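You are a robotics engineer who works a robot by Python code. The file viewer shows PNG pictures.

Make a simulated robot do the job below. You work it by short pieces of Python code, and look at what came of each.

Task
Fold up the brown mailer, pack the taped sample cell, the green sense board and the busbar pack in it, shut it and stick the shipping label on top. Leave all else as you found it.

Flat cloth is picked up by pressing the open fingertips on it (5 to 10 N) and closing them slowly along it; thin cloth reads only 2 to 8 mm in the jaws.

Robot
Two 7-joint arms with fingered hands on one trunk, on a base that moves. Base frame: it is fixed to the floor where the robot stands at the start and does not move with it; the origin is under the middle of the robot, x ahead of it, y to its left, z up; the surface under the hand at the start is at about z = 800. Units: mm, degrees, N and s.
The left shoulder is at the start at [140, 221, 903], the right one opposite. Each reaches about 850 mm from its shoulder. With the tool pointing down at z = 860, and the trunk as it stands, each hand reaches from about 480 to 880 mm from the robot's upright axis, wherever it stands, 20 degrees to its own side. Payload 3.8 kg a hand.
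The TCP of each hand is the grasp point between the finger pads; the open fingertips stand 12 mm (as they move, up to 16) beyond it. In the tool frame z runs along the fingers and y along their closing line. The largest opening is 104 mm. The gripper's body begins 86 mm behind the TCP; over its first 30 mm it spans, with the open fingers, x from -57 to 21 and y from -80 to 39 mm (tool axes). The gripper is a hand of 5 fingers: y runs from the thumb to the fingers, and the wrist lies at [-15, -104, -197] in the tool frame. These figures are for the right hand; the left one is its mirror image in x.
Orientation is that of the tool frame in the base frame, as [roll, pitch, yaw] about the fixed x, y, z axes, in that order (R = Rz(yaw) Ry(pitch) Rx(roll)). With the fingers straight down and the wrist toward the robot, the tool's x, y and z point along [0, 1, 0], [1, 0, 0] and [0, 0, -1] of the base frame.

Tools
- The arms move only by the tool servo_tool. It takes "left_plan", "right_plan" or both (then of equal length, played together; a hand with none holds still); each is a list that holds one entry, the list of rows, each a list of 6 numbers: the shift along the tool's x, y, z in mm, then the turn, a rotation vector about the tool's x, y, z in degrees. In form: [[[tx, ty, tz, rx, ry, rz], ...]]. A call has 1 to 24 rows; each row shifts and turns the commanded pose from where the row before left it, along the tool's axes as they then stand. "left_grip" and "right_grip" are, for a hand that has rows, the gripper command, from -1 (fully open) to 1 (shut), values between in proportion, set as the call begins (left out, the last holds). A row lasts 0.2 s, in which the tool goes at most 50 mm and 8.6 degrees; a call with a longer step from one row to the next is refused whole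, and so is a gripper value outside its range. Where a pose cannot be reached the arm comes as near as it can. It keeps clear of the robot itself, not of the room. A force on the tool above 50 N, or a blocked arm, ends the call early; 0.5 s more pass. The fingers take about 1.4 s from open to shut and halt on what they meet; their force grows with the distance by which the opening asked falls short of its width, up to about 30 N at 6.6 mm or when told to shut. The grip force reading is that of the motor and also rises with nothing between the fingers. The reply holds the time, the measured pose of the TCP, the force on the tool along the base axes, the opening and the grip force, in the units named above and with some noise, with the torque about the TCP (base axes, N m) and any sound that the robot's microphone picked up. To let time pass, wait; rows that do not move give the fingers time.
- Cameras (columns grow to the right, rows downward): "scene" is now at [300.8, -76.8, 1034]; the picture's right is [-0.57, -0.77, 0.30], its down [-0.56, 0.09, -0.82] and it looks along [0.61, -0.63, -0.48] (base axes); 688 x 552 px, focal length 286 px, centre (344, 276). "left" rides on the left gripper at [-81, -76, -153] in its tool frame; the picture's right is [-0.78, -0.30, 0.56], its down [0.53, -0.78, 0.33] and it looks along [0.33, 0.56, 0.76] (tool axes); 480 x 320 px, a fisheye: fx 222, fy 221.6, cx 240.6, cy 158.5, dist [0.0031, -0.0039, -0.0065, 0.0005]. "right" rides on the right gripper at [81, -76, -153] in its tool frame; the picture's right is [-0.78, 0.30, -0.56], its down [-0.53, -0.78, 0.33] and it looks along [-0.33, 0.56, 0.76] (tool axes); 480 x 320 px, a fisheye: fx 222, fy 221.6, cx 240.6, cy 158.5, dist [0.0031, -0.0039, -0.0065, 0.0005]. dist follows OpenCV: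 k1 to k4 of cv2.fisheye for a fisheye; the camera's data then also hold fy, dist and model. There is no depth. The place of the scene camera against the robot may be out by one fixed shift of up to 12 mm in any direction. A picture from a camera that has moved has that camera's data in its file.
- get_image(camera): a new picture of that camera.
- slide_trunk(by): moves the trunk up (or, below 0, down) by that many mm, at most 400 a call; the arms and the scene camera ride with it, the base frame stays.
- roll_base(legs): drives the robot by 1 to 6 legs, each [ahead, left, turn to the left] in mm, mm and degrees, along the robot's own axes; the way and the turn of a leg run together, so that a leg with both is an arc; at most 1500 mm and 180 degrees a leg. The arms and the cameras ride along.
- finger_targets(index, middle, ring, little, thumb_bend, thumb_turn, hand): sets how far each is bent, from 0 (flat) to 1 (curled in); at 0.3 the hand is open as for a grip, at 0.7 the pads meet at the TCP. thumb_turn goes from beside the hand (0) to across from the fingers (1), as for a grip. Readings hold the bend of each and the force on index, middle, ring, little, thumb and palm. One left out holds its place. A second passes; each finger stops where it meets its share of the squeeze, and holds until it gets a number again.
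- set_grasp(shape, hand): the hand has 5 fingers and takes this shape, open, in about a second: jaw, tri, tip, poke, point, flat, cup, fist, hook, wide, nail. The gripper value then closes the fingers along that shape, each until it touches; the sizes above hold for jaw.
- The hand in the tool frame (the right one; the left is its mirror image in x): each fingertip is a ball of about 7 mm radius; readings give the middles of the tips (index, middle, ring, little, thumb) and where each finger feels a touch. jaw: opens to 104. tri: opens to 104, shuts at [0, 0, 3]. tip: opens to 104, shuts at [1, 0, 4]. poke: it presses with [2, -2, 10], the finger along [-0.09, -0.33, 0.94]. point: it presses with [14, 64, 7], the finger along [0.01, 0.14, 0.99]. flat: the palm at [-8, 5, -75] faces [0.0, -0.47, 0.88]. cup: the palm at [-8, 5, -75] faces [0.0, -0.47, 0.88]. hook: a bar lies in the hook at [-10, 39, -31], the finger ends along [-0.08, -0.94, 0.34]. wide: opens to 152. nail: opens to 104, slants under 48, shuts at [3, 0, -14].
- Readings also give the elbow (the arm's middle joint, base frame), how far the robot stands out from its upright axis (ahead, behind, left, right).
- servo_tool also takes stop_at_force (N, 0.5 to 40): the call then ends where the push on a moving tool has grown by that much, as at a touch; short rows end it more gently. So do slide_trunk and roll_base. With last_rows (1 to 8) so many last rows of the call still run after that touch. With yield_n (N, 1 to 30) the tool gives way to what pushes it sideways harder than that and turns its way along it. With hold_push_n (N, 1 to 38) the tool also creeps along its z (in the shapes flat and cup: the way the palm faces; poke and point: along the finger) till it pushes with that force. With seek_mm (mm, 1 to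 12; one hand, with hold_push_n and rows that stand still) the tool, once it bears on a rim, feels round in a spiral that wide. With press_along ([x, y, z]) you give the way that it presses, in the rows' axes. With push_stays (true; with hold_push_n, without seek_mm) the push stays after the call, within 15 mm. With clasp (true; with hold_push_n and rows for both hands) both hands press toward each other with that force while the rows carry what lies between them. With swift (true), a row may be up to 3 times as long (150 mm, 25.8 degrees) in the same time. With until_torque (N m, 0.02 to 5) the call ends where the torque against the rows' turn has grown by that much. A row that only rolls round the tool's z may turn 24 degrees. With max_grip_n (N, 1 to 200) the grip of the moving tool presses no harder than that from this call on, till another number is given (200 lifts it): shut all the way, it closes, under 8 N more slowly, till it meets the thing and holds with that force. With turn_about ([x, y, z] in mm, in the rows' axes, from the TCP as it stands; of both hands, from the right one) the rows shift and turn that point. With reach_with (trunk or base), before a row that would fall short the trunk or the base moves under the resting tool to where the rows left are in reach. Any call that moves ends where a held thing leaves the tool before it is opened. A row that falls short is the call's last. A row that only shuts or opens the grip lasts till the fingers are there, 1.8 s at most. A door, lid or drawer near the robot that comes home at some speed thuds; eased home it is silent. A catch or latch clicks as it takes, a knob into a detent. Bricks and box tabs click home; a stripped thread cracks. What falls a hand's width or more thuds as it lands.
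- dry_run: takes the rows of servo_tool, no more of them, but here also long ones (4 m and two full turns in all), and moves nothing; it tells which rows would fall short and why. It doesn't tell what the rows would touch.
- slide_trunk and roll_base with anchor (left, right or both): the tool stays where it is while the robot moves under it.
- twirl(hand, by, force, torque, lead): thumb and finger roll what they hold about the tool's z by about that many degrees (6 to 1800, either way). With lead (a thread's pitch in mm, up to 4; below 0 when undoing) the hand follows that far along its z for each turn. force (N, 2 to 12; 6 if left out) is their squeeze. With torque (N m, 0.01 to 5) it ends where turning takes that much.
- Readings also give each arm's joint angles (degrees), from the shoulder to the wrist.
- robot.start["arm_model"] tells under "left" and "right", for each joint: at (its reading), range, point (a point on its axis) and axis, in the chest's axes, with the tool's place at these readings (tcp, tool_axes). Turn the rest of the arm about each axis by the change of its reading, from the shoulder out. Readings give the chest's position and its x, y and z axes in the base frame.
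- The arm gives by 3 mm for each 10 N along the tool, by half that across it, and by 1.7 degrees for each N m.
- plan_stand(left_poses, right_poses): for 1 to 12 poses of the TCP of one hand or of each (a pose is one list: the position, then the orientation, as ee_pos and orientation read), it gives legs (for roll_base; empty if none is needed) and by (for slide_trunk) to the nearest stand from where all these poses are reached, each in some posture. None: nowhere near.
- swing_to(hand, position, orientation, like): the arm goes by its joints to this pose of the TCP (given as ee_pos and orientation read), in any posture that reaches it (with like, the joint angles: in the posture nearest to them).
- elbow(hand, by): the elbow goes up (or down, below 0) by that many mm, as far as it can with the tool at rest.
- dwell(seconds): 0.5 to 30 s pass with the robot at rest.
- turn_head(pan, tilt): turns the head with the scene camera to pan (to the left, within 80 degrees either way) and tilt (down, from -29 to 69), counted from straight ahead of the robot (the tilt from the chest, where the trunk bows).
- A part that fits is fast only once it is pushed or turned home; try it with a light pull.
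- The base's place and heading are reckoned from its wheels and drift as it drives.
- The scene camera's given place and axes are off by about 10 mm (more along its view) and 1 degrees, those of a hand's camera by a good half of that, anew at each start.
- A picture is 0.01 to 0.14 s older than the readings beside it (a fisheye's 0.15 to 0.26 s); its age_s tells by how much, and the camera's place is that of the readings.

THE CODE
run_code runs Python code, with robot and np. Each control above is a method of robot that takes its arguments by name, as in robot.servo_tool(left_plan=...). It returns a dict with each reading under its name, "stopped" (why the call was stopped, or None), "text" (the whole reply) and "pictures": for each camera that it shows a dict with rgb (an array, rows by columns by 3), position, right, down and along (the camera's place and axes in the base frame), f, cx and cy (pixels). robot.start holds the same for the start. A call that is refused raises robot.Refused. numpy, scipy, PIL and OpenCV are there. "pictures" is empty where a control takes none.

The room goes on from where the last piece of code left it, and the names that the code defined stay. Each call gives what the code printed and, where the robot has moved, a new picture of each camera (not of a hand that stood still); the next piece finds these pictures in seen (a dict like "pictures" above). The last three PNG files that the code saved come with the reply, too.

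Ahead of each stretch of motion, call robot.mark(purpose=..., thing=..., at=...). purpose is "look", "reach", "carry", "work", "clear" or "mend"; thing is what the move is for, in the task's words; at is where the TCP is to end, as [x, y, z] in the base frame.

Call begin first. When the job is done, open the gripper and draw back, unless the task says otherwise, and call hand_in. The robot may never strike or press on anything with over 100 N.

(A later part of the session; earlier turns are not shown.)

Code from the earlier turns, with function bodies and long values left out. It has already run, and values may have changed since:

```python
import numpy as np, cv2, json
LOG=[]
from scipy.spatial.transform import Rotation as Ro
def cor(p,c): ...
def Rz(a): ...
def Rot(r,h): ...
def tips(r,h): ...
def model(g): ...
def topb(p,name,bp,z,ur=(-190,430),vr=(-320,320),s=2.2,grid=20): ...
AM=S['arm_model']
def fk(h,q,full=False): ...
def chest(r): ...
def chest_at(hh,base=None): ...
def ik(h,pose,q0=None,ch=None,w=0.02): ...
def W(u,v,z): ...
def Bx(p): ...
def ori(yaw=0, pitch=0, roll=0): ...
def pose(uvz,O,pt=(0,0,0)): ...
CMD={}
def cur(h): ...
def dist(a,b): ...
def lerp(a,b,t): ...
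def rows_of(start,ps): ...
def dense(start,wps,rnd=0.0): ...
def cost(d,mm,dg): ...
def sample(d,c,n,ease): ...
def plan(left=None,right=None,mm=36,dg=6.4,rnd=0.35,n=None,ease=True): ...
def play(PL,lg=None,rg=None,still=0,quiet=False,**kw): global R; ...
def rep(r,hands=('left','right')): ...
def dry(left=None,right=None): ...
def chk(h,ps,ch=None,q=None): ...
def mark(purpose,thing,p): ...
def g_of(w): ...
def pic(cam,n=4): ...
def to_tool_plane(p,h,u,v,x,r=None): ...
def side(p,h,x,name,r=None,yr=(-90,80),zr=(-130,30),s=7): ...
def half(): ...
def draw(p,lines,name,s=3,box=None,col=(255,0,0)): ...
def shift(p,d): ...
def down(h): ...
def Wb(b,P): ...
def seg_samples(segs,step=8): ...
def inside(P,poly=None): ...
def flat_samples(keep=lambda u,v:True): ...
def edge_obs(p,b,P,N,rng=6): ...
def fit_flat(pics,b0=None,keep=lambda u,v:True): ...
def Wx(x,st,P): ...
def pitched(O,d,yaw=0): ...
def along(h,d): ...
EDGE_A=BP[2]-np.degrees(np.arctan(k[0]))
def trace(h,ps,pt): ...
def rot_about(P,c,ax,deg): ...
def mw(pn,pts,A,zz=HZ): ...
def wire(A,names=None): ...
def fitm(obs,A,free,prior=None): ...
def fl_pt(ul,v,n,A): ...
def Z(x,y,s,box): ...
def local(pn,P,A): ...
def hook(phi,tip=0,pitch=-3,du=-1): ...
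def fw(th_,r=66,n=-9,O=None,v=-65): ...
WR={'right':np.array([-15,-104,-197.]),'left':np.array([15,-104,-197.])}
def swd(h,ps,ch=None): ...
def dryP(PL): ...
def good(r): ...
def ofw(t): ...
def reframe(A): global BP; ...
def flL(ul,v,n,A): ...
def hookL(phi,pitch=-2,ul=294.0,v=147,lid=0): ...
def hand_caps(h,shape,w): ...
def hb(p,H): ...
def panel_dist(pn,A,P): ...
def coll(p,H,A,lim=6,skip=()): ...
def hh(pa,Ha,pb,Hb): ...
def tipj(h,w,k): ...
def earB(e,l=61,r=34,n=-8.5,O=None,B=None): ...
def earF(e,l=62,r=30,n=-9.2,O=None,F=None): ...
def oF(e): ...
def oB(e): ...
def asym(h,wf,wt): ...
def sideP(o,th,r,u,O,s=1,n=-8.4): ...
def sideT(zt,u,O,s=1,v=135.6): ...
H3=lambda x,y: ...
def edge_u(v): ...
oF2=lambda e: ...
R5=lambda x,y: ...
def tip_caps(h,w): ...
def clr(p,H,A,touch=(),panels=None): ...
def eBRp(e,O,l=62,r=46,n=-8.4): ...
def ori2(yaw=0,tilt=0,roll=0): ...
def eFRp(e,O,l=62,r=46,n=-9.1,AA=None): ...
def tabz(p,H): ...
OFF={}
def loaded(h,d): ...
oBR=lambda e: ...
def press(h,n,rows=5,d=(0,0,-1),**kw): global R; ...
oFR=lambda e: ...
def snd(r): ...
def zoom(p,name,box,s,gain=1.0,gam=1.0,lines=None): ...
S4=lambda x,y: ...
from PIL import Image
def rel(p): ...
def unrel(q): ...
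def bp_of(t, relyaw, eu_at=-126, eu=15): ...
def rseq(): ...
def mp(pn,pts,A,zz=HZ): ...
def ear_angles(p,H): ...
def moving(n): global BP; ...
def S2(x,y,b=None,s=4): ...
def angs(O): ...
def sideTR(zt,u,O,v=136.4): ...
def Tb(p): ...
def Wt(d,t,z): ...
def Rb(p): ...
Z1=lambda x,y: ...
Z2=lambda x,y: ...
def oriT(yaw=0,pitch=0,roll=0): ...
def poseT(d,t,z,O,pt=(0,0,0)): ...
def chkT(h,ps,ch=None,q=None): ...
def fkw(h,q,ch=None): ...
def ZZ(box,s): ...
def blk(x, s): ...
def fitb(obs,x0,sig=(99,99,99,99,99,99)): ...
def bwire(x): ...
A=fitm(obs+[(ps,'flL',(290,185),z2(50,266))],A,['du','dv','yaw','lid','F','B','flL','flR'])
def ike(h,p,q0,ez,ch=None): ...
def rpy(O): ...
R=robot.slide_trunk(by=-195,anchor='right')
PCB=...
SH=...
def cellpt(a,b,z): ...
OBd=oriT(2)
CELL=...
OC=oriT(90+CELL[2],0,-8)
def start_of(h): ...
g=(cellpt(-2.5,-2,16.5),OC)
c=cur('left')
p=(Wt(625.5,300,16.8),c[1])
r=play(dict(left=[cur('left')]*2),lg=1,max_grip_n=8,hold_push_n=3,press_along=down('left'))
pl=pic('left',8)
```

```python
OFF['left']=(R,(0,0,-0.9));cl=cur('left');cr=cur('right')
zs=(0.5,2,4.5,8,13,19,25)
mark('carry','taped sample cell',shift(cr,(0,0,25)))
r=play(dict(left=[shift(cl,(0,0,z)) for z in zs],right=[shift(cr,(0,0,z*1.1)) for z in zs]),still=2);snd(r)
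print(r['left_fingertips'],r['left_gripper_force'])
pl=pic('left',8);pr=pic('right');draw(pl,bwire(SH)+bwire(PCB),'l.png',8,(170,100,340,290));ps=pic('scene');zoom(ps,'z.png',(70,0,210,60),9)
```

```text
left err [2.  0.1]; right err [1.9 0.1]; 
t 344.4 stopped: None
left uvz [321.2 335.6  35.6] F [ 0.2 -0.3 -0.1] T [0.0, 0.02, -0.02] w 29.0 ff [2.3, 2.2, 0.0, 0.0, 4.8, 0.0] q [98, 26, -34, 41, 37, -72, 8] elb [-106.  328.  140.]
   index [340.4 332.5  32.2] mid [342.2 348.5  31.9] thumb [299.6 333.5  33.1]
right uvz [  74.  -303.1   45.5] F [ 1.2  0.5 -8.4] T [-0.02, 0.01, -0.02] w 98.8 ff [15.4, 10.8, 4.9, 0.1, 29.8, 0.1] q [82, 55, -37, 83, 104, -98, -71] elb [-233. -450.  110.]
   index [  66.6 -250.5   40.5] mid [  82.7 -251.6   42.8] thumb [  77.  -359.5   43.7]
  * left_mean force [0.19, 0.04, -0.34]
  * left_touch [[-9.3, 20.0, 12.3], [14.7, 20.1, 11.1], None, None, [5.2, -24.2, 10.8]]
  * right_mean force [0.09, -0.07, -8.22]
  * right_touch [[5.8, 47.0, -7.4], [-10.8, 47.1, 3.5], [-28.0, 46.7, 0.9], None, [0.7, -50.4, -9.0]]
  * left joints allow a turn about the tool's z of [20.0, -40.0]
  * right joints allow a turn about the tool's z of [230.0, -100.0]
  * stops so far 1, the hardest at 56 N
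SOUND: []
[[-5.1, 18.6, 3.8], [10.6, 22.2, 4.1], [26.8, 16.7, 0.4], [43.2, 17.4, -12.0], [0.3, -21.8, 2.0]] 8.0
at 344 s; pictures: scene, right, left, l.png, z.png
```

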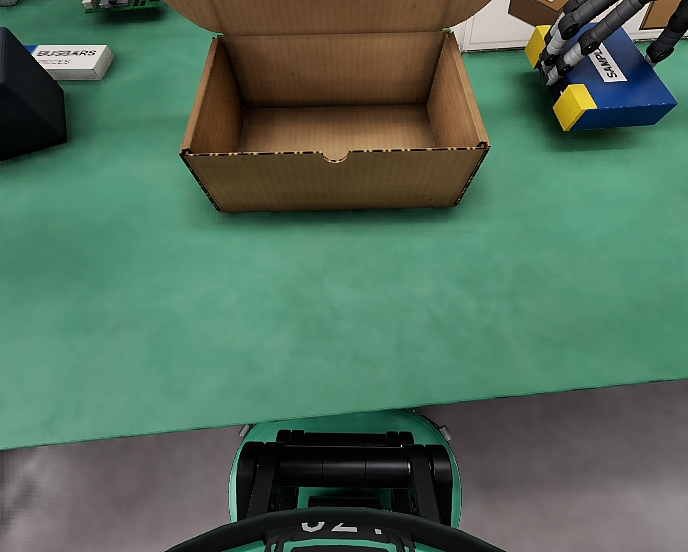

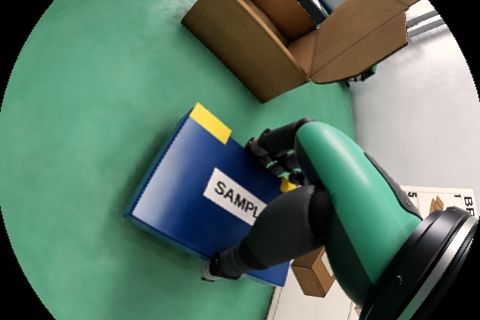

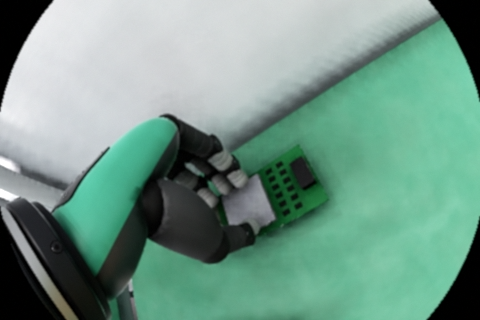

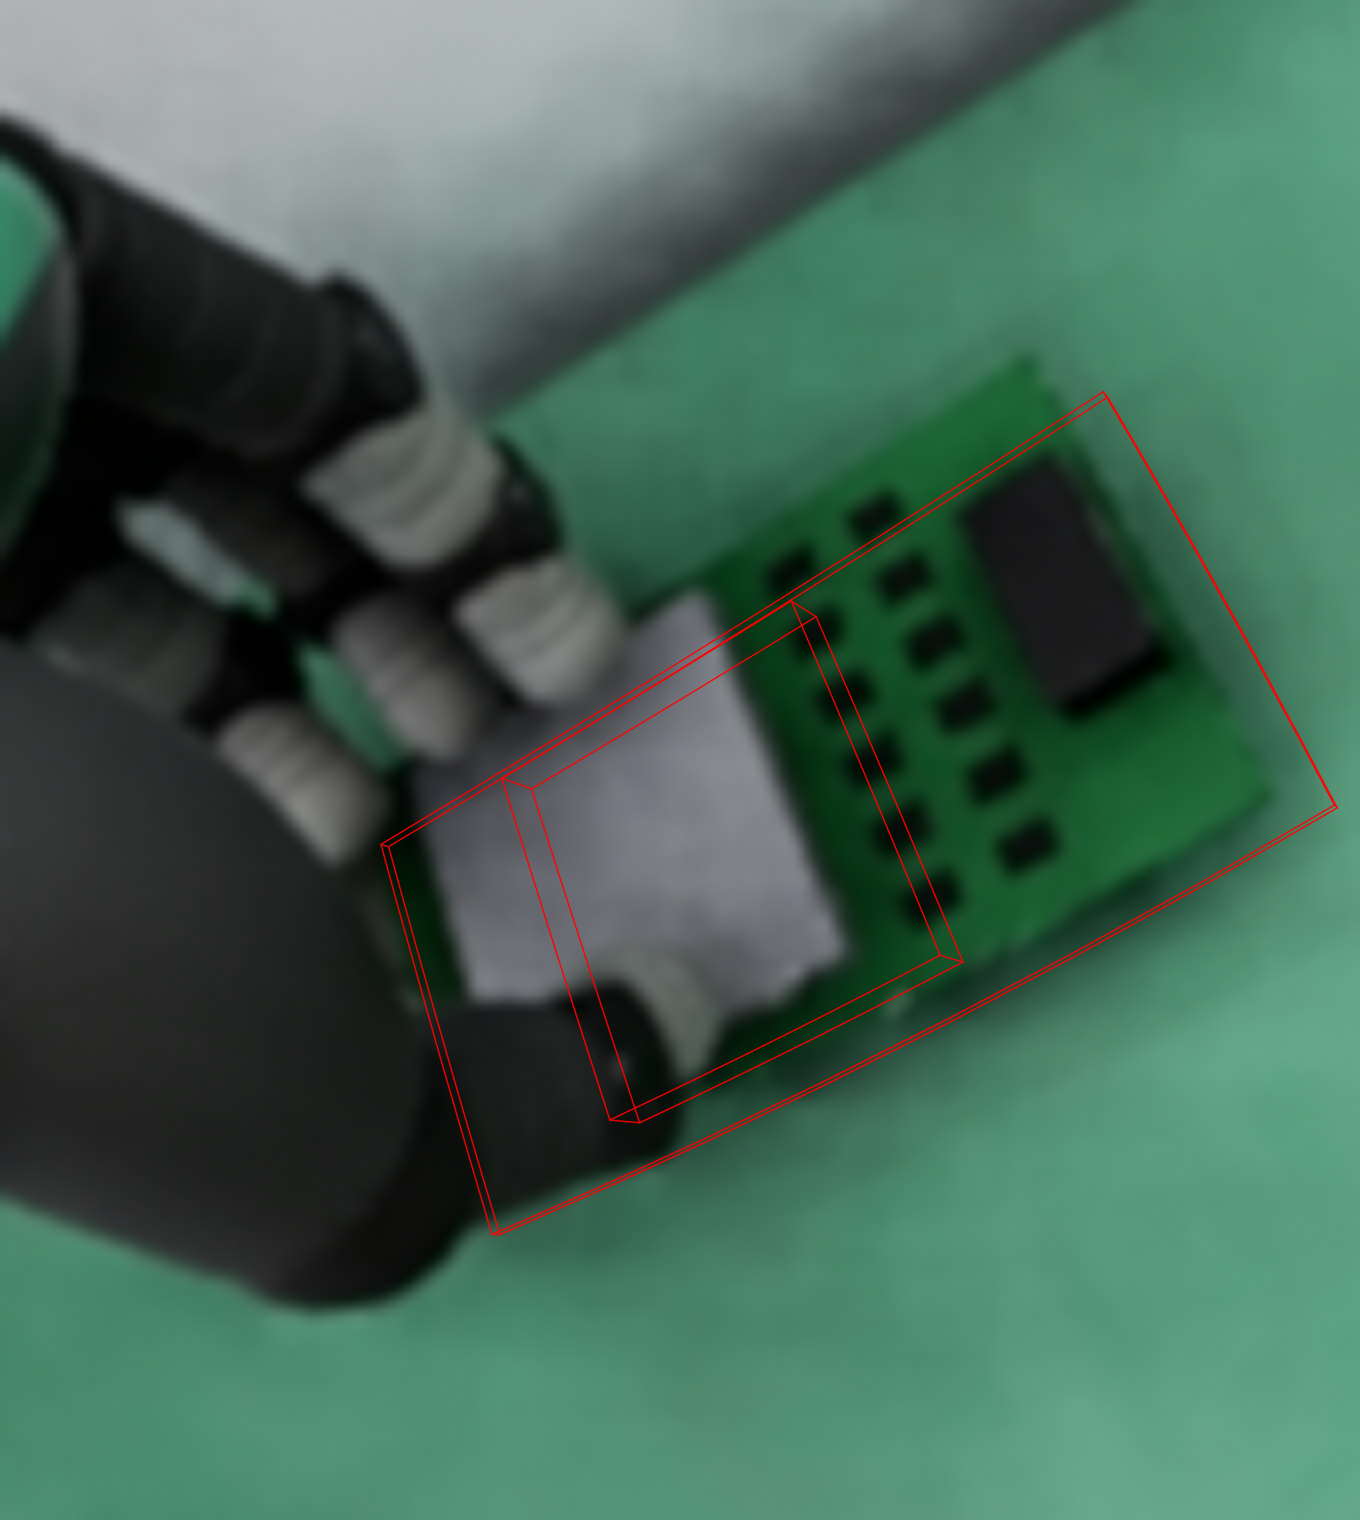

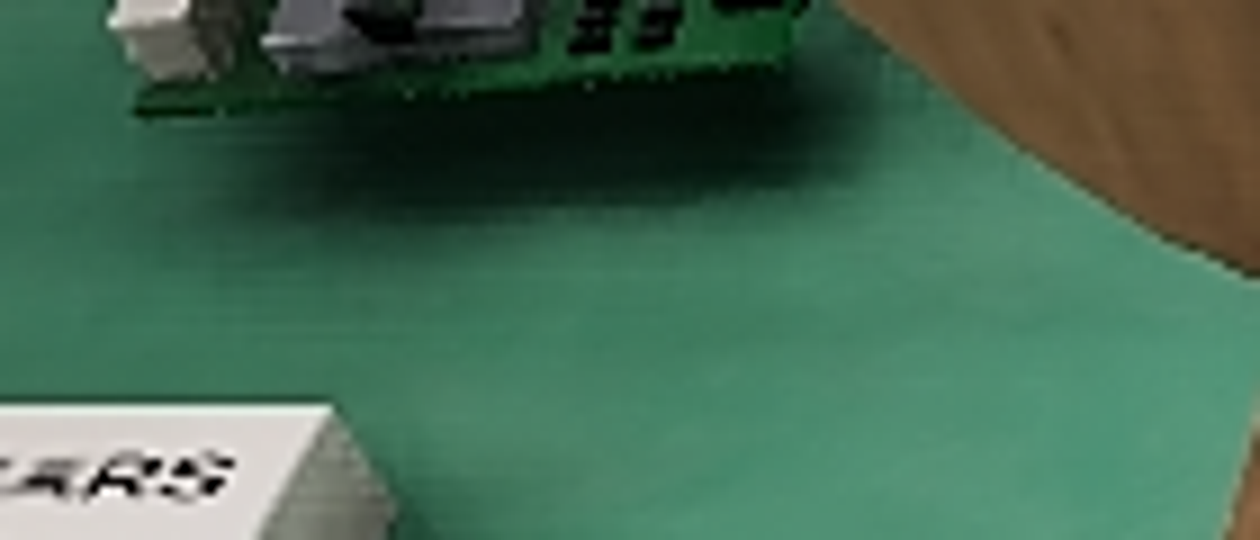

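```python
PB0=pl
def fam(h,p,q0,ch=None,zs=(0,40,80,120,160,200,240)):
    q=np.array(q0,float);lo,hi=np.array(AM[h]['range']).T;c,C=ch or chest(R)
    for ez in zs:
        q=ike(h,p,q,ez,ch);P,T,pts=fk(h,q,True);e=dist((c+C@P,C@T),p)
        print('  ',h,ez,np.round(e,1),q.round(),Tb(c+C@pts[3]).round())
q0=[112,36,-81,125,58,-95,83]
for z in(120,20):
    print(z);fam('right',pose((0,0,z),ori(0,0,-8)),q0)
print('left');q0=[85,28,-27,105,91,-108,-22]
for z in(120,45): print(z);fam('left',pose((0,-40,z),ori(-90)),q0)
# how has the controller placed the elbow so far?
for r_ in LOG[-60::4]:
    for h in('left','right'):
        c,C=chest(r_);sh=c+C@np.array(AM[h]['point'][1]);wr=np.array(r_[h+'_ee_pos'])+Rot(r_,h)@WR[h];el=np.array(r_[h+'_elbow']);n=(wr-sh)/np.linalg.norm(wr-sh)
        o=el-sh-n*((el-sh)@n);dn=np.array([0,0,-1.])+n*n[2];print(h,'swivel %d'%np.degrees(np.arccos(o@dn/np.linalg.norm(o)/np.linalg.norm(dn))),'sw %d'%np.linalg.norm(wr-sh),'elz %d'%(el[2]-800),end=' | ')
    print()
```

```text
120
   right 0 [14.6  9.5] [  97.   20.  -56.  119.   48. -113.   66.] [ 141. -308.  127.]
   right 40 [11.6  7.5] [ 101.   20.  -59.  117.   51. -113.   69.] [ 143. -309.  145.]
   right 80 [8.7 5.6] [ 105.   20.  -62.  116.   54. -113.   71.] [ 145. -308.  162.]
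   right 120 [5.9 3.8] [ 108.   20.  -64.  115.   57. -113.   73.] [ 146. -307.  177.]
   right 160 [3.1 2. ] [ 111.   20.  -67.  114.   59. -113.   74.] [ 147. -304.  192.]
   right 200 [0.5 0.3] [ 114.   19.  -69.  112.   61. -113.   76.] [ 147. -302.  205.]
   right 240 [0. 0.] [ 122.   21.  -76.  112.   68. -107.   79.] [ 138. -310.  240.]
20
   right 0 [8.2 5.3] [  82.   19.  -60.  121.   31. -113.   64.] [ 120. -298.   53.]
   right 40 [5.1 3.3] [  87.   19.  -64.  120.   36. -113.   69.] [ 129. -301.   77.]
   right 80 [2.2 1.4] [  92.   20.  -68.  119.   40. -113.   72.] [ 136. -302.   97.]
   right 120 [0. 0.] [  97.   20.  -72.  118.   44. -112.   76.] [ 141. -304.  120.]
   right 160 [0. 0.] [ 106.   22.  -79.  118.   52. -106.   81.] [ 143. -314.  160.]
   right 200 [0. 0.] [ 115.   23.  -87.  118.   58. -100.   86.] [ 141. -319.  200.]
   right 240 [0. 0.] [124.  23. -94. 118.  64. -93.  89.] [ 135. -318.  240.]
left
120
   left 0 [3.5 1.8] [  78.    2.  -25.  102.   67. -113.  -20.] [180. 209.  44.]
   left 40 [1.  0.5] [  80.    3.  -26.  100.   69. -113.  -19.] [184. 211.  51.]
   left 80 [0. 0.] [  86.   12.  -35.  100.   79. -104.  -16.] [197. 254.  80.]
   left 120 [0. 0.] [ 95.  22. -47. 100.  90. -93. -15.] [203. 296. 120.]
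   left 160 [0. 0.] [104.  28. -58. 100.  99. -83. -16.] [202. 323. 160.]
   left 200 [0. 0.] [113.  32. -70. 100. 107. -75. -18.] [195. 340. 200.]
   left 240 [0. 0.] [124.  34. -83. 100. 116. -68. -21.] [186. 350. 240.]
45
   left 0 [0. 0.] [  68.    4.  -27.  104.   61. -110.  -26.] [153. 218.   0.]
   left 40 [0. 0.] [ 77.  17. -39. 104.  76. -97. -20.] [176. 279.  40.]
   left 80 [0. 0.] [ 86.  25. -50. 104.  85. -86. -19.] [187. 314.  80.]
   left 120 [0. 0.] [ 95.  31. -61. 104.  93. -78. -19.] [191. 337. 120.]
   left 160 [0. 0.] [105.  34. -73. 104. 100. -70. -19.] [192. 351. 160.]
   left 200 [0. 0.] [115.  36. -84. 104. 108. -62. -22.] [188. 358. 200.]
   left 240 [0. 0.] [126.  36. -96. 104. 117. -55. -25.] [182. 358. 240.]
left swivel 111 sw 389 elz 395 | right swivel 88 sw 566 elz 286 | 
left swivel 108 sw 399 elz 373 | right swivel 43 sw 507 elz 158 | 
left swivel 114 sw 416 elz 374 | right swivel 52 sw 524 elz 174 | 
left swivel 87 sw 360 elz 322 | right swivel 51 sw 531 elz 167 | 
left swivel 89 sw 365 elz 322 | right swivel 51 sw 527 elz 170 | 
left swivel 90 sw 378 elz 318 | right swivel 51 sw 529 elz 167 | 
left swivel 93 sw 370 elz 330 | right swivel 59 sw 551 elz 206 | 
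left swivel 53 sw 554 elz 229 | right swivel 69 sw 510 elz 179 | 
left swivel 58 sw 491 elz 229 | right swivel 49 sw 402 elz 171 | 
left swivel 57 sw 490 elz 226 | right swivel 55 sw 401 elz 200 | 
left swivel 58 sw 492 elz 228 | right swivel 52 sw 418 elz 196 | 
left swivel 57 sw 504 elz 229 | right swivel 47 sw 557 elz 230 | 
left swivel 49 sw 455 elz 85 | right swivel 41 sw 491 elz 104 | 
left swivel 39 sw 609 elz 146 | right swivel 59 sw 499 elz 103 | 
left swivel 39 sw 602 elz 128 | right swivel 59 sw 501 elz 100 |
at 344 s; pictures: none, as the robot has not moved
```

```python
cl=cur('left');p=(Wt(565,300,42),cl[1])
mark('carry','green sense board',p)
r=play(plan(left=[p],mm=13))
if not r['stopped']:
    mark('carry','taped sample cell',shift(cur('right'),(0,0,115)))
    R=robot.slide_trunk(by=115,anchor='left');LOG.append(R);CMD.clear();rep(R);snd(R)
    print(Tb(R['left_ee_pos']).round(),Tb(R['left_elbow']).round(),Tb(R['right_ee_pos']).round(),Tb(R['right_elbow']).round(),R['left_fingertips'])
    pl=pic('left',8);ps=pic('scene');pr=pic('right')
    bb=(205,130,345,260);Image.fromarray(np.concatenate([draw(PB0,[],None,5,bb),draw(pl,[],None,5,bb)],1)).save('l.png')
    draw(ps,wire(A),'w.png',3,(160,10,620,330))
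```

```text
left err [2.2 0. ]; 
t 345.9 stopped: None
left uvz [259.2 332.   43.6] F [-0.3 -0.1 -1. ] T [-0.04, 0.01, 0.03] w 29.0 ff [2.3, 2.2, 0.1, 0.0, 4.7, 0.1] q [85, 37, -30, 70, 39, -83, 17] elb [-147.  382.   95.]
   index [278.4 328.9  40.2] mid [280.2 344.9  39.9] thumb [237.6 329.9  41.1]
  * left_touch [[-8.9, 20.7, 12.6], [15.3, 20.2, 11.6], None, None, [4.6, -24.5, 10.7]]
  * right_touch [[6.7, 47.7, -6.8], [-10.6, 47.0, 5.2], [-26.5, 47.3, 0.8], None, [-0.8, -50.6, -7.7]]
  * left joints allow a turn about the tool's z of [60.0, -80.0]
  * stops so far 1, the hardest at 56 N

t 348.4 stopped: None
left uvz [258.4 331.2  41.7] F [ 0.1  0.  -0.5] T [0.01, 0.02, -0.03] w 29.0 ff [2.2, 2.1, 0.0, 0.0, 4.5, 0.0] q [72, 29, -36, 48, 37, -61, 13] elb [-179.  344.  209.]
   index [277.3 326.3  38.1] mid [279.4 344.1  38. ] thumb [236.7 329.1  39.3]
right uvz [  74.1 -303.8  158.9] F [-0.2 -0.  -7.7] T [-0.02, -0.01, 0.02] w 99.9 ff [13.4, 11.4, 5.0, 0.0, 29.2, 0.0] q [71, 39, -25, 68, 86, -106, -78] elb [-235. -396.  221.]
   index [  67.3 -249.7  154.1] mid [  83.5 -252.2  155.4] thumb [  77.  -359.7  155.9]
  * left_touch [[-8.9, 20.4, 12.4], [15.2, 20.5, 11.9], None, None, [5.6, -24.0, 11.4]]
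  * right_touch [[6.2, 48.1, -7.6], [-11.8, 47.2, 4.5], [-28.3, 46.9, 1.2], None, [0.8, -48.4, -8.5]]
  * stops so far 1, the hardest at 56 N
SOUND: []
[563. 300.  42.] [127. 344. 209.] [ 334. -320.  159.] [  20. -391.  221.] [[-6.9, 18.2, 4.0], [10.6, 22.2, 4.1], [26.8, 16.7, 0.4], [43.2, 17.4, -12.0], [0.3, -21.8, 2.0]]
at 348 s; pictures: scene, right, left, l.png, w.png
```

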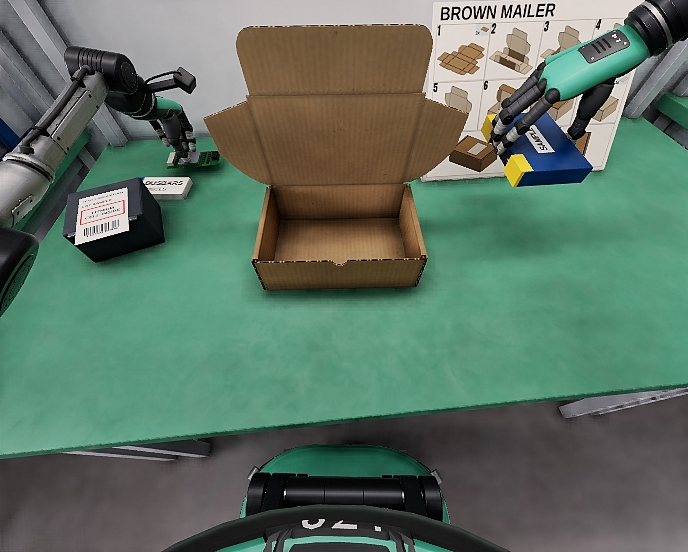

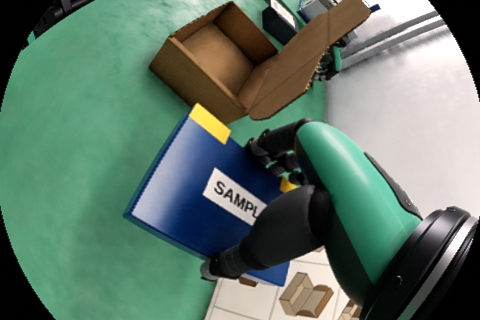

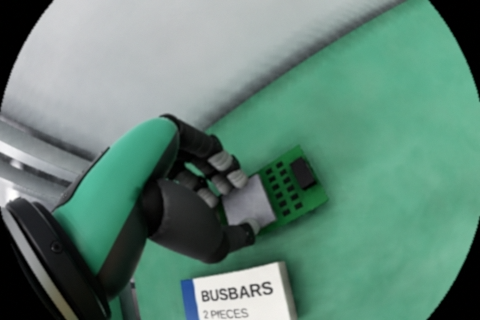

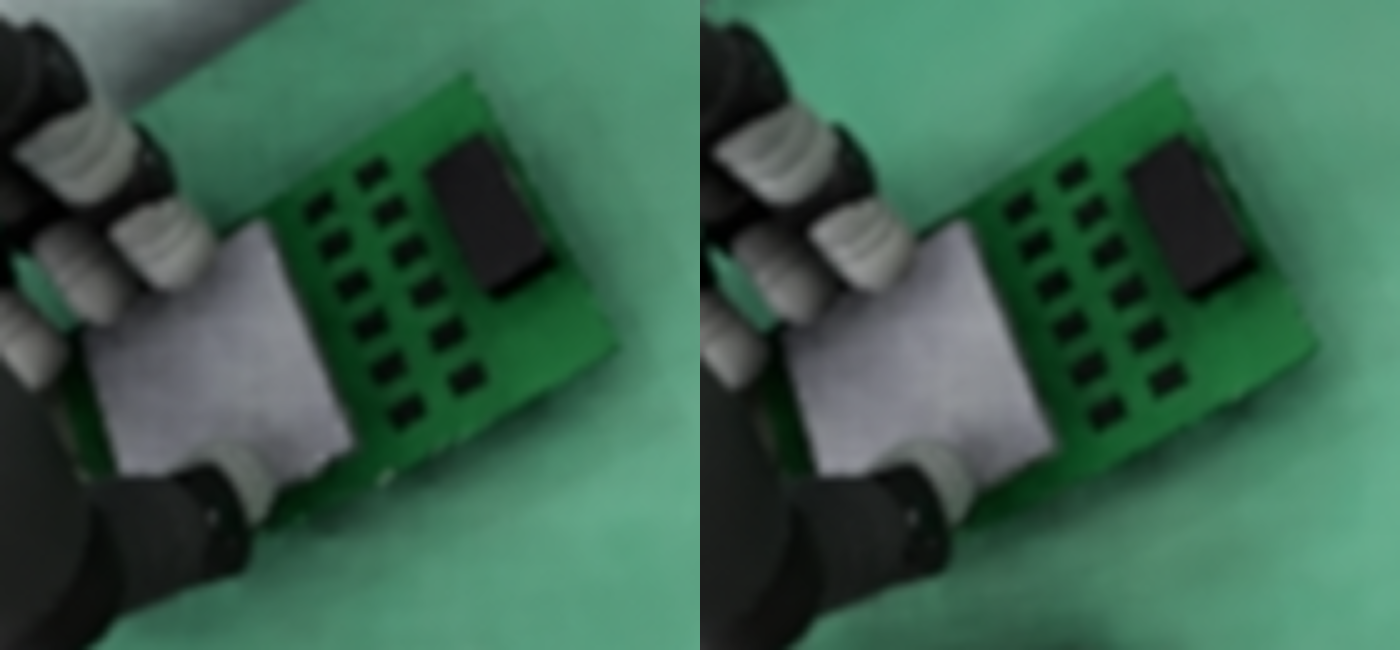

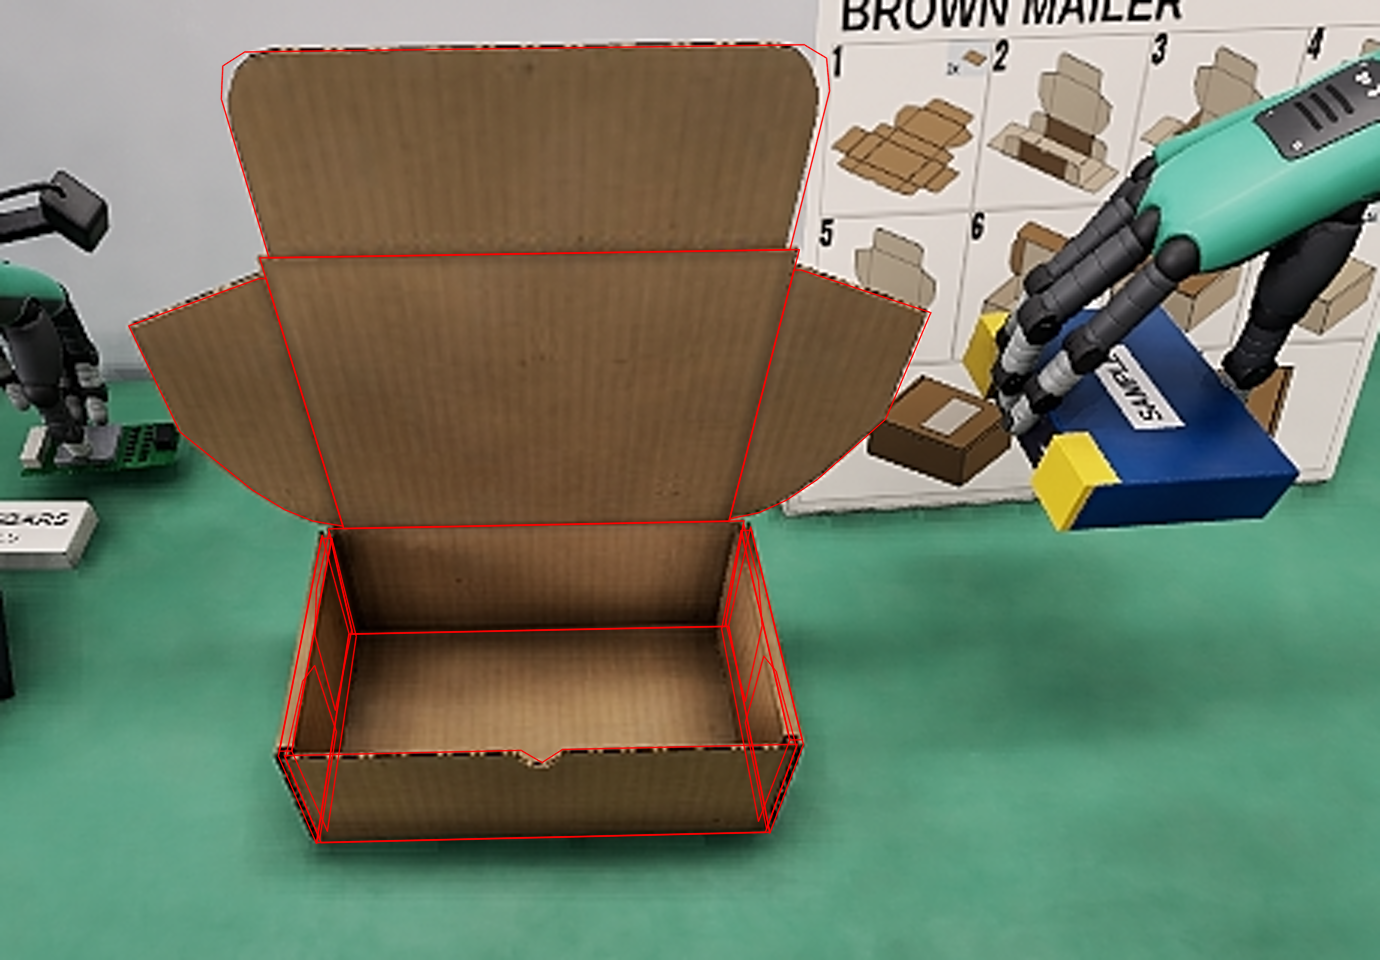

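```python
c=cur('right');dz=c[0][2]-818.0
def attach(x,p,dz,sp=8):
    P=[]
    for a in np.linspace(-1,1,int(x[3]/sp)+2):
        for b in np.linspace(-1,1,int(x[4]/sp)+2):
            if abs(a)==1 or abs(b)==1: P+=[blk(x,(a,b,0)),blk(x,(a,b,1))]
    P=(np.array(P)+[0,0,dz]-p[0])@p[1];return (P,np.zeros(len(P)),np.array(['item']*len(P)))
def join(a,b): return tuple(np.concatenate([x,y]) for x,y in zip(a,b))
IC=attach(CELL,c,dz-1.5);HC=join(hand_caps('right','jaw',95),IC)
draw(pr,[IC[0][::2][:1]@c[1].T+c[0]]*0+[[p_+[0,0,dz-1.5] for p_ in L] for L in bwire(CELL)],'r.png',3)
O0=ori(0,0,-8);print(angs(c[1]))
wp=[pose((-5,-285,150),ori(72,0,-8)),pose((-22,-150,130),ori(25,0,-8)),pose((-6,-8,122),O0),pose((0,0,75),O0),pose((3,0,29),O0)]
PL=plan(right=wp,mm=25,dg=5.2,rnd=0.4)
for p in PL['right']: print(Bx(p[0]).round(),coll(p,HC,A,18))
dryP(PL);chkT('right',wp)
```

```text
[-267.18   -0.2    -7.7 ]
[  60. -301.  157.] 
[  46. -297.  156.] 
[  31. -294.  154.] 
[  16. -288.  152.] 
[   6. -280.  150.] 
[  -2. -268.  148.] 
[  -7. -254.  146.] 
[ -11. -238.  143.] 
[ -13. -219.  140.] 
[ -16. -200.  137.] 
[ -18. -180.  135.] 
[ -19. -157.  132.] 
[ -18. -130.  129.] 
[ -16. -101.  127.] 
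[-13. -72. 126.] 
[-10. -46. 123.] 
[ -7. -21. 118.] 
[ -4.  -5. 104.] 
[-1. -2. 84.] F-thumbT:17
[ 1. -0. 65.] F-thumbT:18
[ 2. -0. 46.] 
[ 3. -0. 29.] base-indexT:15 base-item:7 base-middleT:17 base-thumbT:17 table-item:9
22 rows; every row is in reach
right shoulder-wrist 329 527; 
right err 0.0 [ 44.  49.  -8. 104.  85. -96. -48.] elb [ -68. -426.  168.] wr [ 206. -388.  347.] sw 429
right err 0.0 [  42.   31.  -23.  129.   36. -102.   14.] elb [ -35. -352.  110.] wr [ 147. -186.  327.] sw 324
right err 0.0 [  65.   14.  -56.  111.   21. -113.   55.] elb [  64. -267.  160.] wr [172.   0. 319.] sw 399
right err 0.0 [  62.   14.  -60.  109.   17. -107.   56.] elb [  52. -268.  144.] wr [178.   8. 272.] sw 411
right err 0.0 [  58.   16.  -63.  106.   14. -101.   58.] elb [  39. -273.  130.] wr [181.   8. 226.] sw 420
at 348 s; pictures: scene, r.png
```

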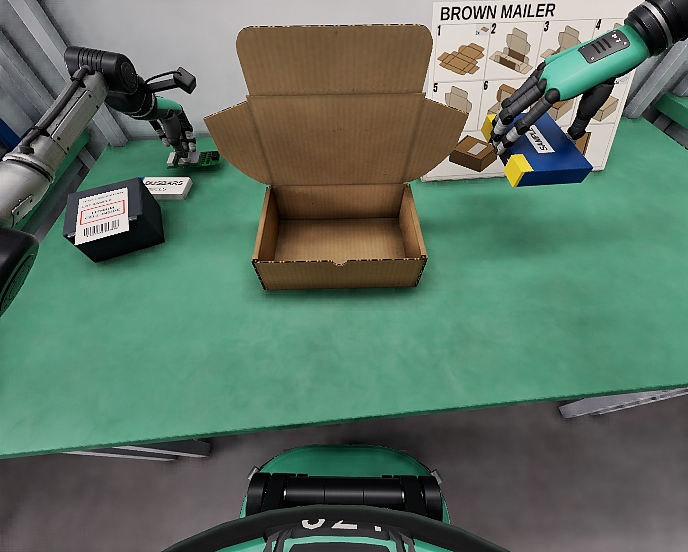

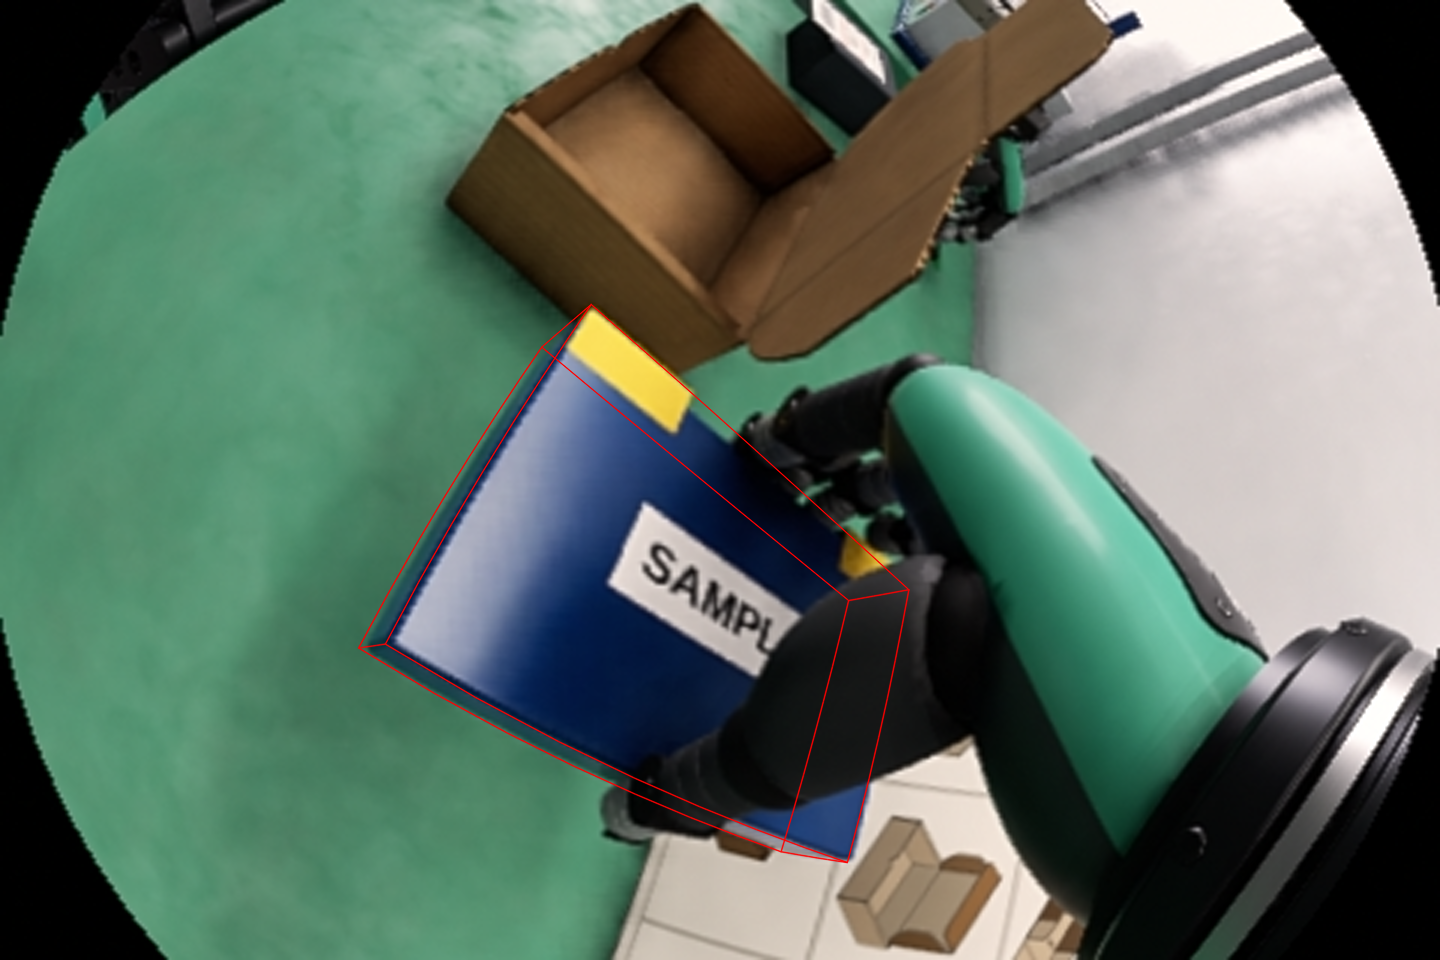

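```python
PL=plan(right=wp[:2]+[pose((-5,-2,118),O0)],mm=27,dg=5.5,rnd=0.4)
mark('carry','taped sample cell',pose((3,0,21),O0))
r=play(PL);snd(r);print(Tb(r['right_elbow']).round())
ps=pic('scene');pr=pic('right');draw(ps,wire(A),'w.png',3,(160,10,620,330));draw(pr,wire(A),'r.png',3)
```

```text
right err [1.9 0.4]; 
t 352.4 stopped: None
right uvz [ -5.9  -0.4 118.4] F [-0.8 -0.1 -9.1] T [0.03, -0.03, -0.02] w 99.9 ff [12.2, 11.4, 5.8, 0.0, 28.6, 0.1] q [64, 12, -56, 110, 18, -112, 54] elb [-204. -264.  158.]
   index [ 47.1   5.3 114.3] mid [ 45.2 -12.  115.3] thumb [-61.8  -0.9 115. ]
  * left_touch [[-9.8, 20.0, 12.4], [15.5, 19.7, 11.7], None, None, [5.4, -23.9, 11.4]]
  * right_touch [[5.3, 47.0, -6.0], [-10.9, 47.0, 4.5], [-26.6, 47.2, 0.2], None, [0.9, -49.9, -6.9]]
  * right joints allow a turn about the tool's z of [120.0, -210.0]
  * stops so far 1, the hardest at 56 N
SOUND: []
[  60. -260.  158.]
at 352 s; pictures: scene, right, w.png, r.png
```

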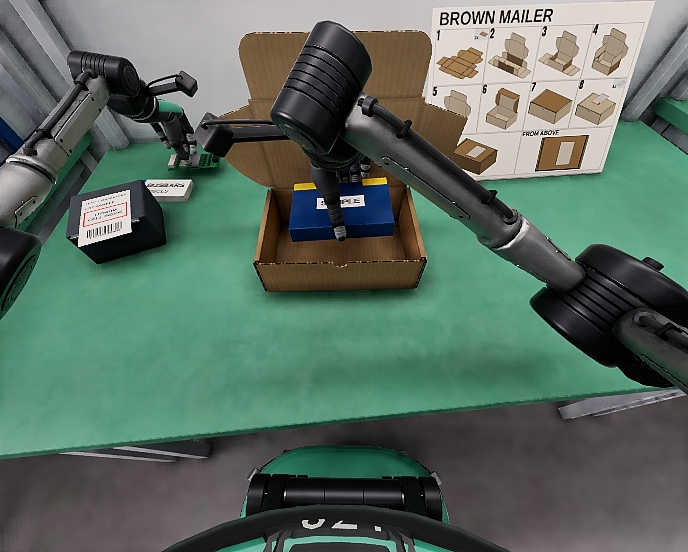

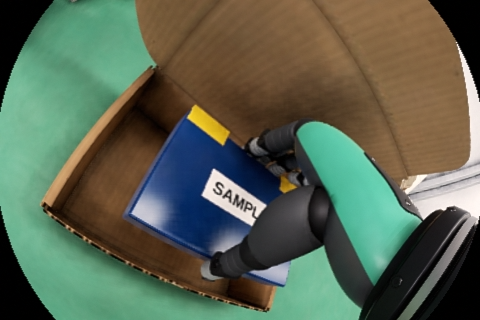

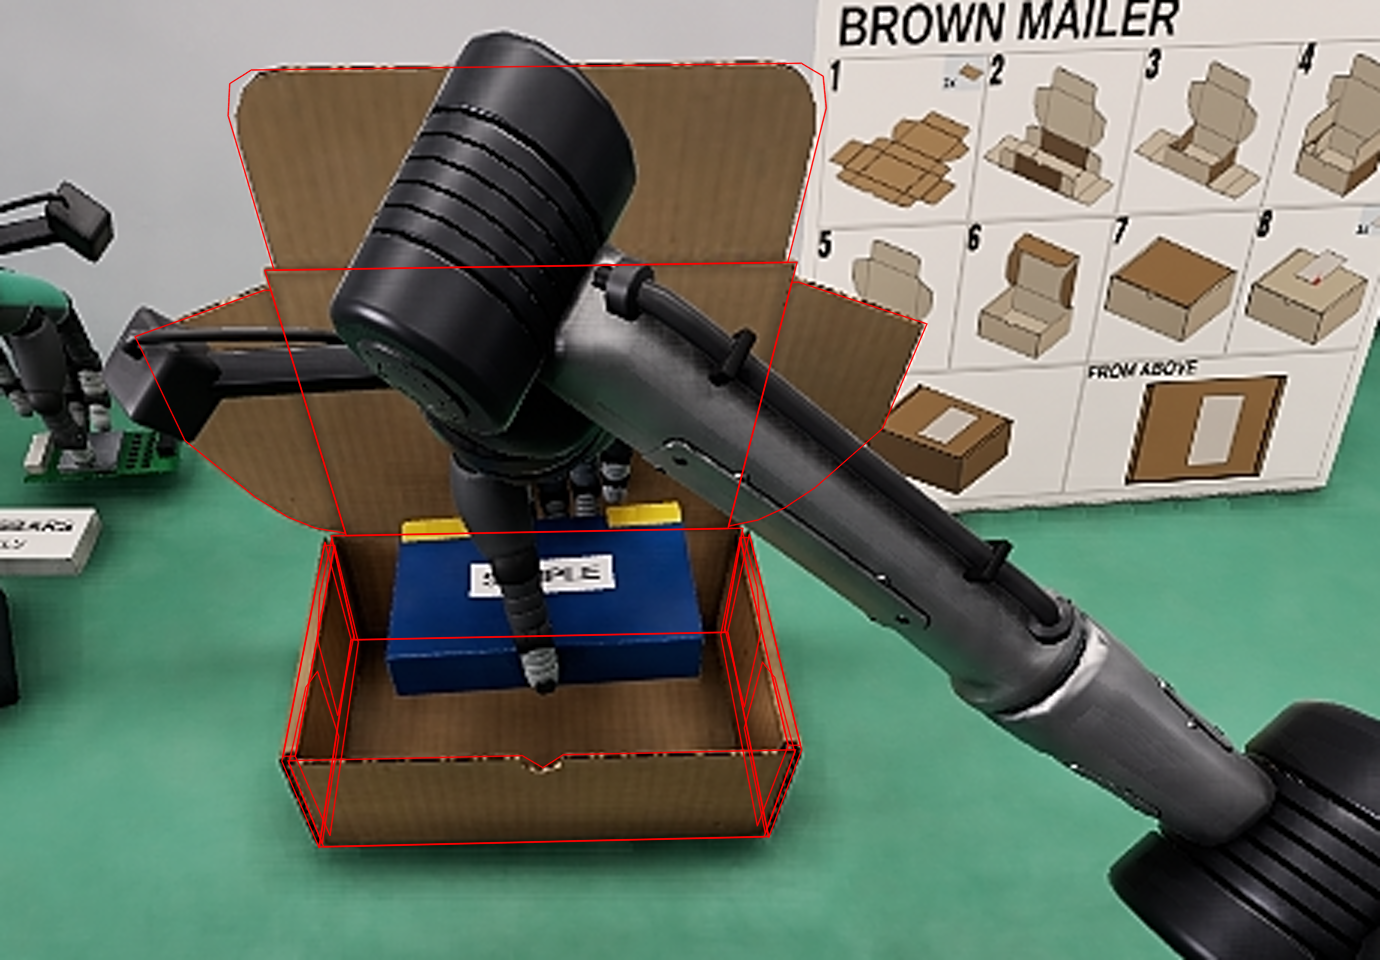

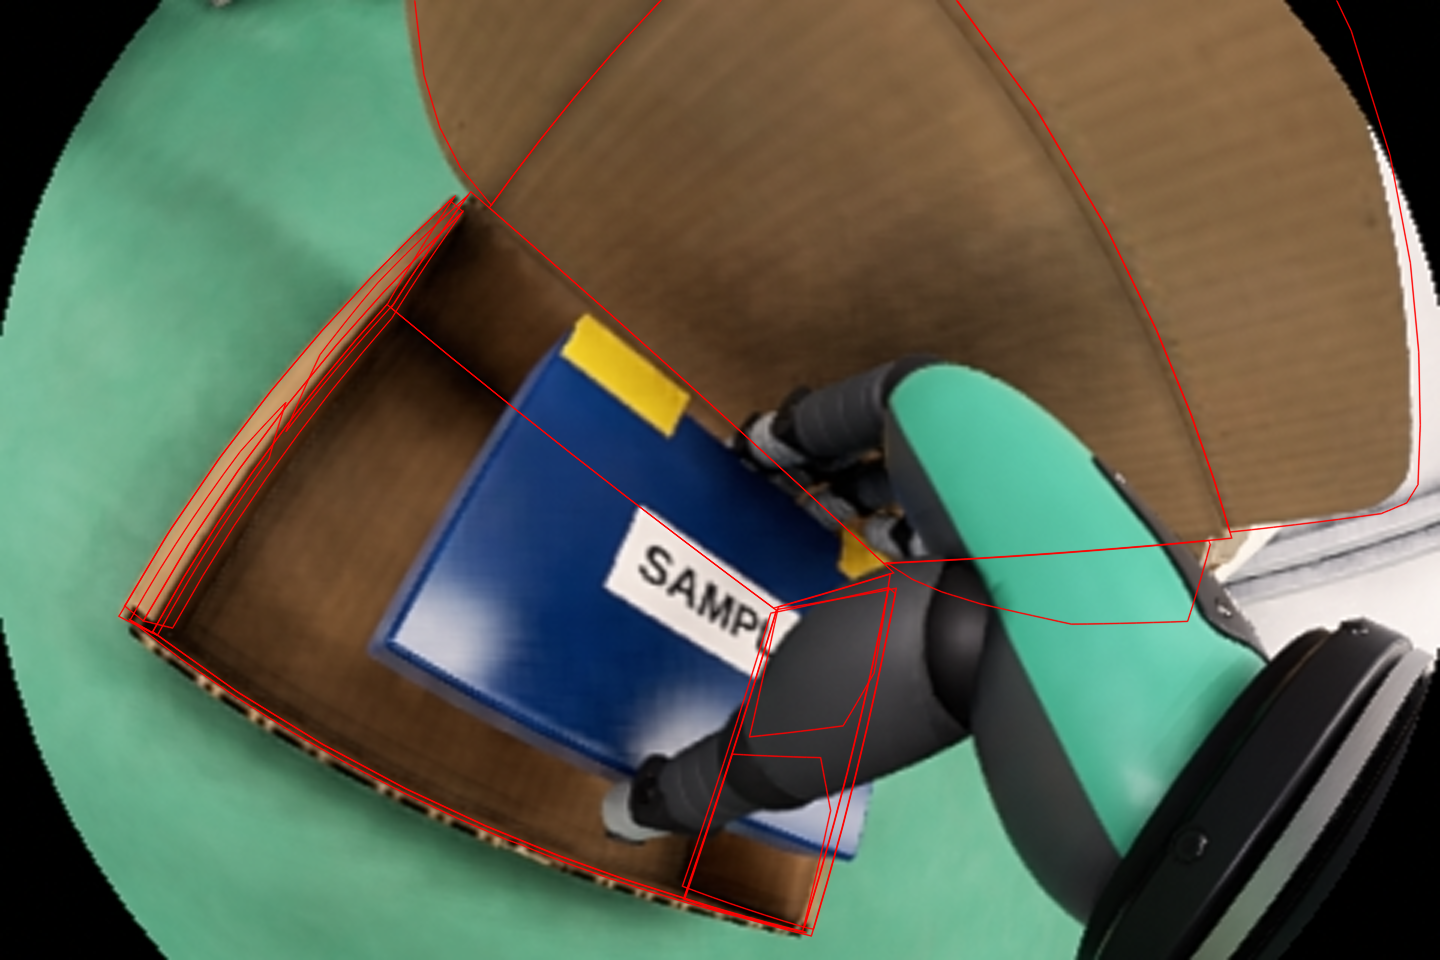

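```python
r=play(plan(right=[pose((1,0,75),O0),pose((4,0,33),O0)],mm=17),quiet=True)
print(r['stopped'],r['right_contact_force'])
if not r['stopped'] and r['right_contact_force'][2]<-6:
    c=cur('right');r=play(dict(right=[shift(c,(0,0,-z)) for z in(3,6,9,12,14,16)]),stop_at_force=8);snd(r)
```

```text
None [-0.1, 0.9, -8.3]
right err [7.6 0.4]; 
t 355.9 stopped: stopped in row 6 (right hand): the force on the tool changed by as much as was asked; the commanded pose now lies on the row's line, as far along as the tool got
right uvz [ 2.6 -0.5 24.1] F [ 0.4  0.3 -5.1] T [0.1, -0.14, -0.05] w 100.1 ff [12.4, 11.3, 5.4, 0.1, 27.5, 0.1] q [56, 15, -62, 106, 12, -100, 57] elb [-232. -274.  123.]
   index [56.5  3.8 19.4] mid [ 53.6 -12.6  21.1] thumb [-53.3  -0.3  20.5]
  * left_touch [[-8.7, 19.9, 12.0], [14.7, 20.1, 11.9], None, None, [5.5, -24.1, 11.1]]
  * right_touch [[6.1, 46.7, -6.2], [-11.1, 47.4, 4.8], [-27.2, 47.2, 0.8], None, [1.5, -50.7, -5.9]]
  * right joints allow a turn about the tool's z of [30.0, -180.0]
  * stops so far 1, the hardest at 56 N
  * stopped in row 6 (right hand) the force on the tool changed by as much as was asked; the commanded pose now lies on the row's line, as far along as the tool got
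SOUND: []
at 356 s; pictures: scene, right
```

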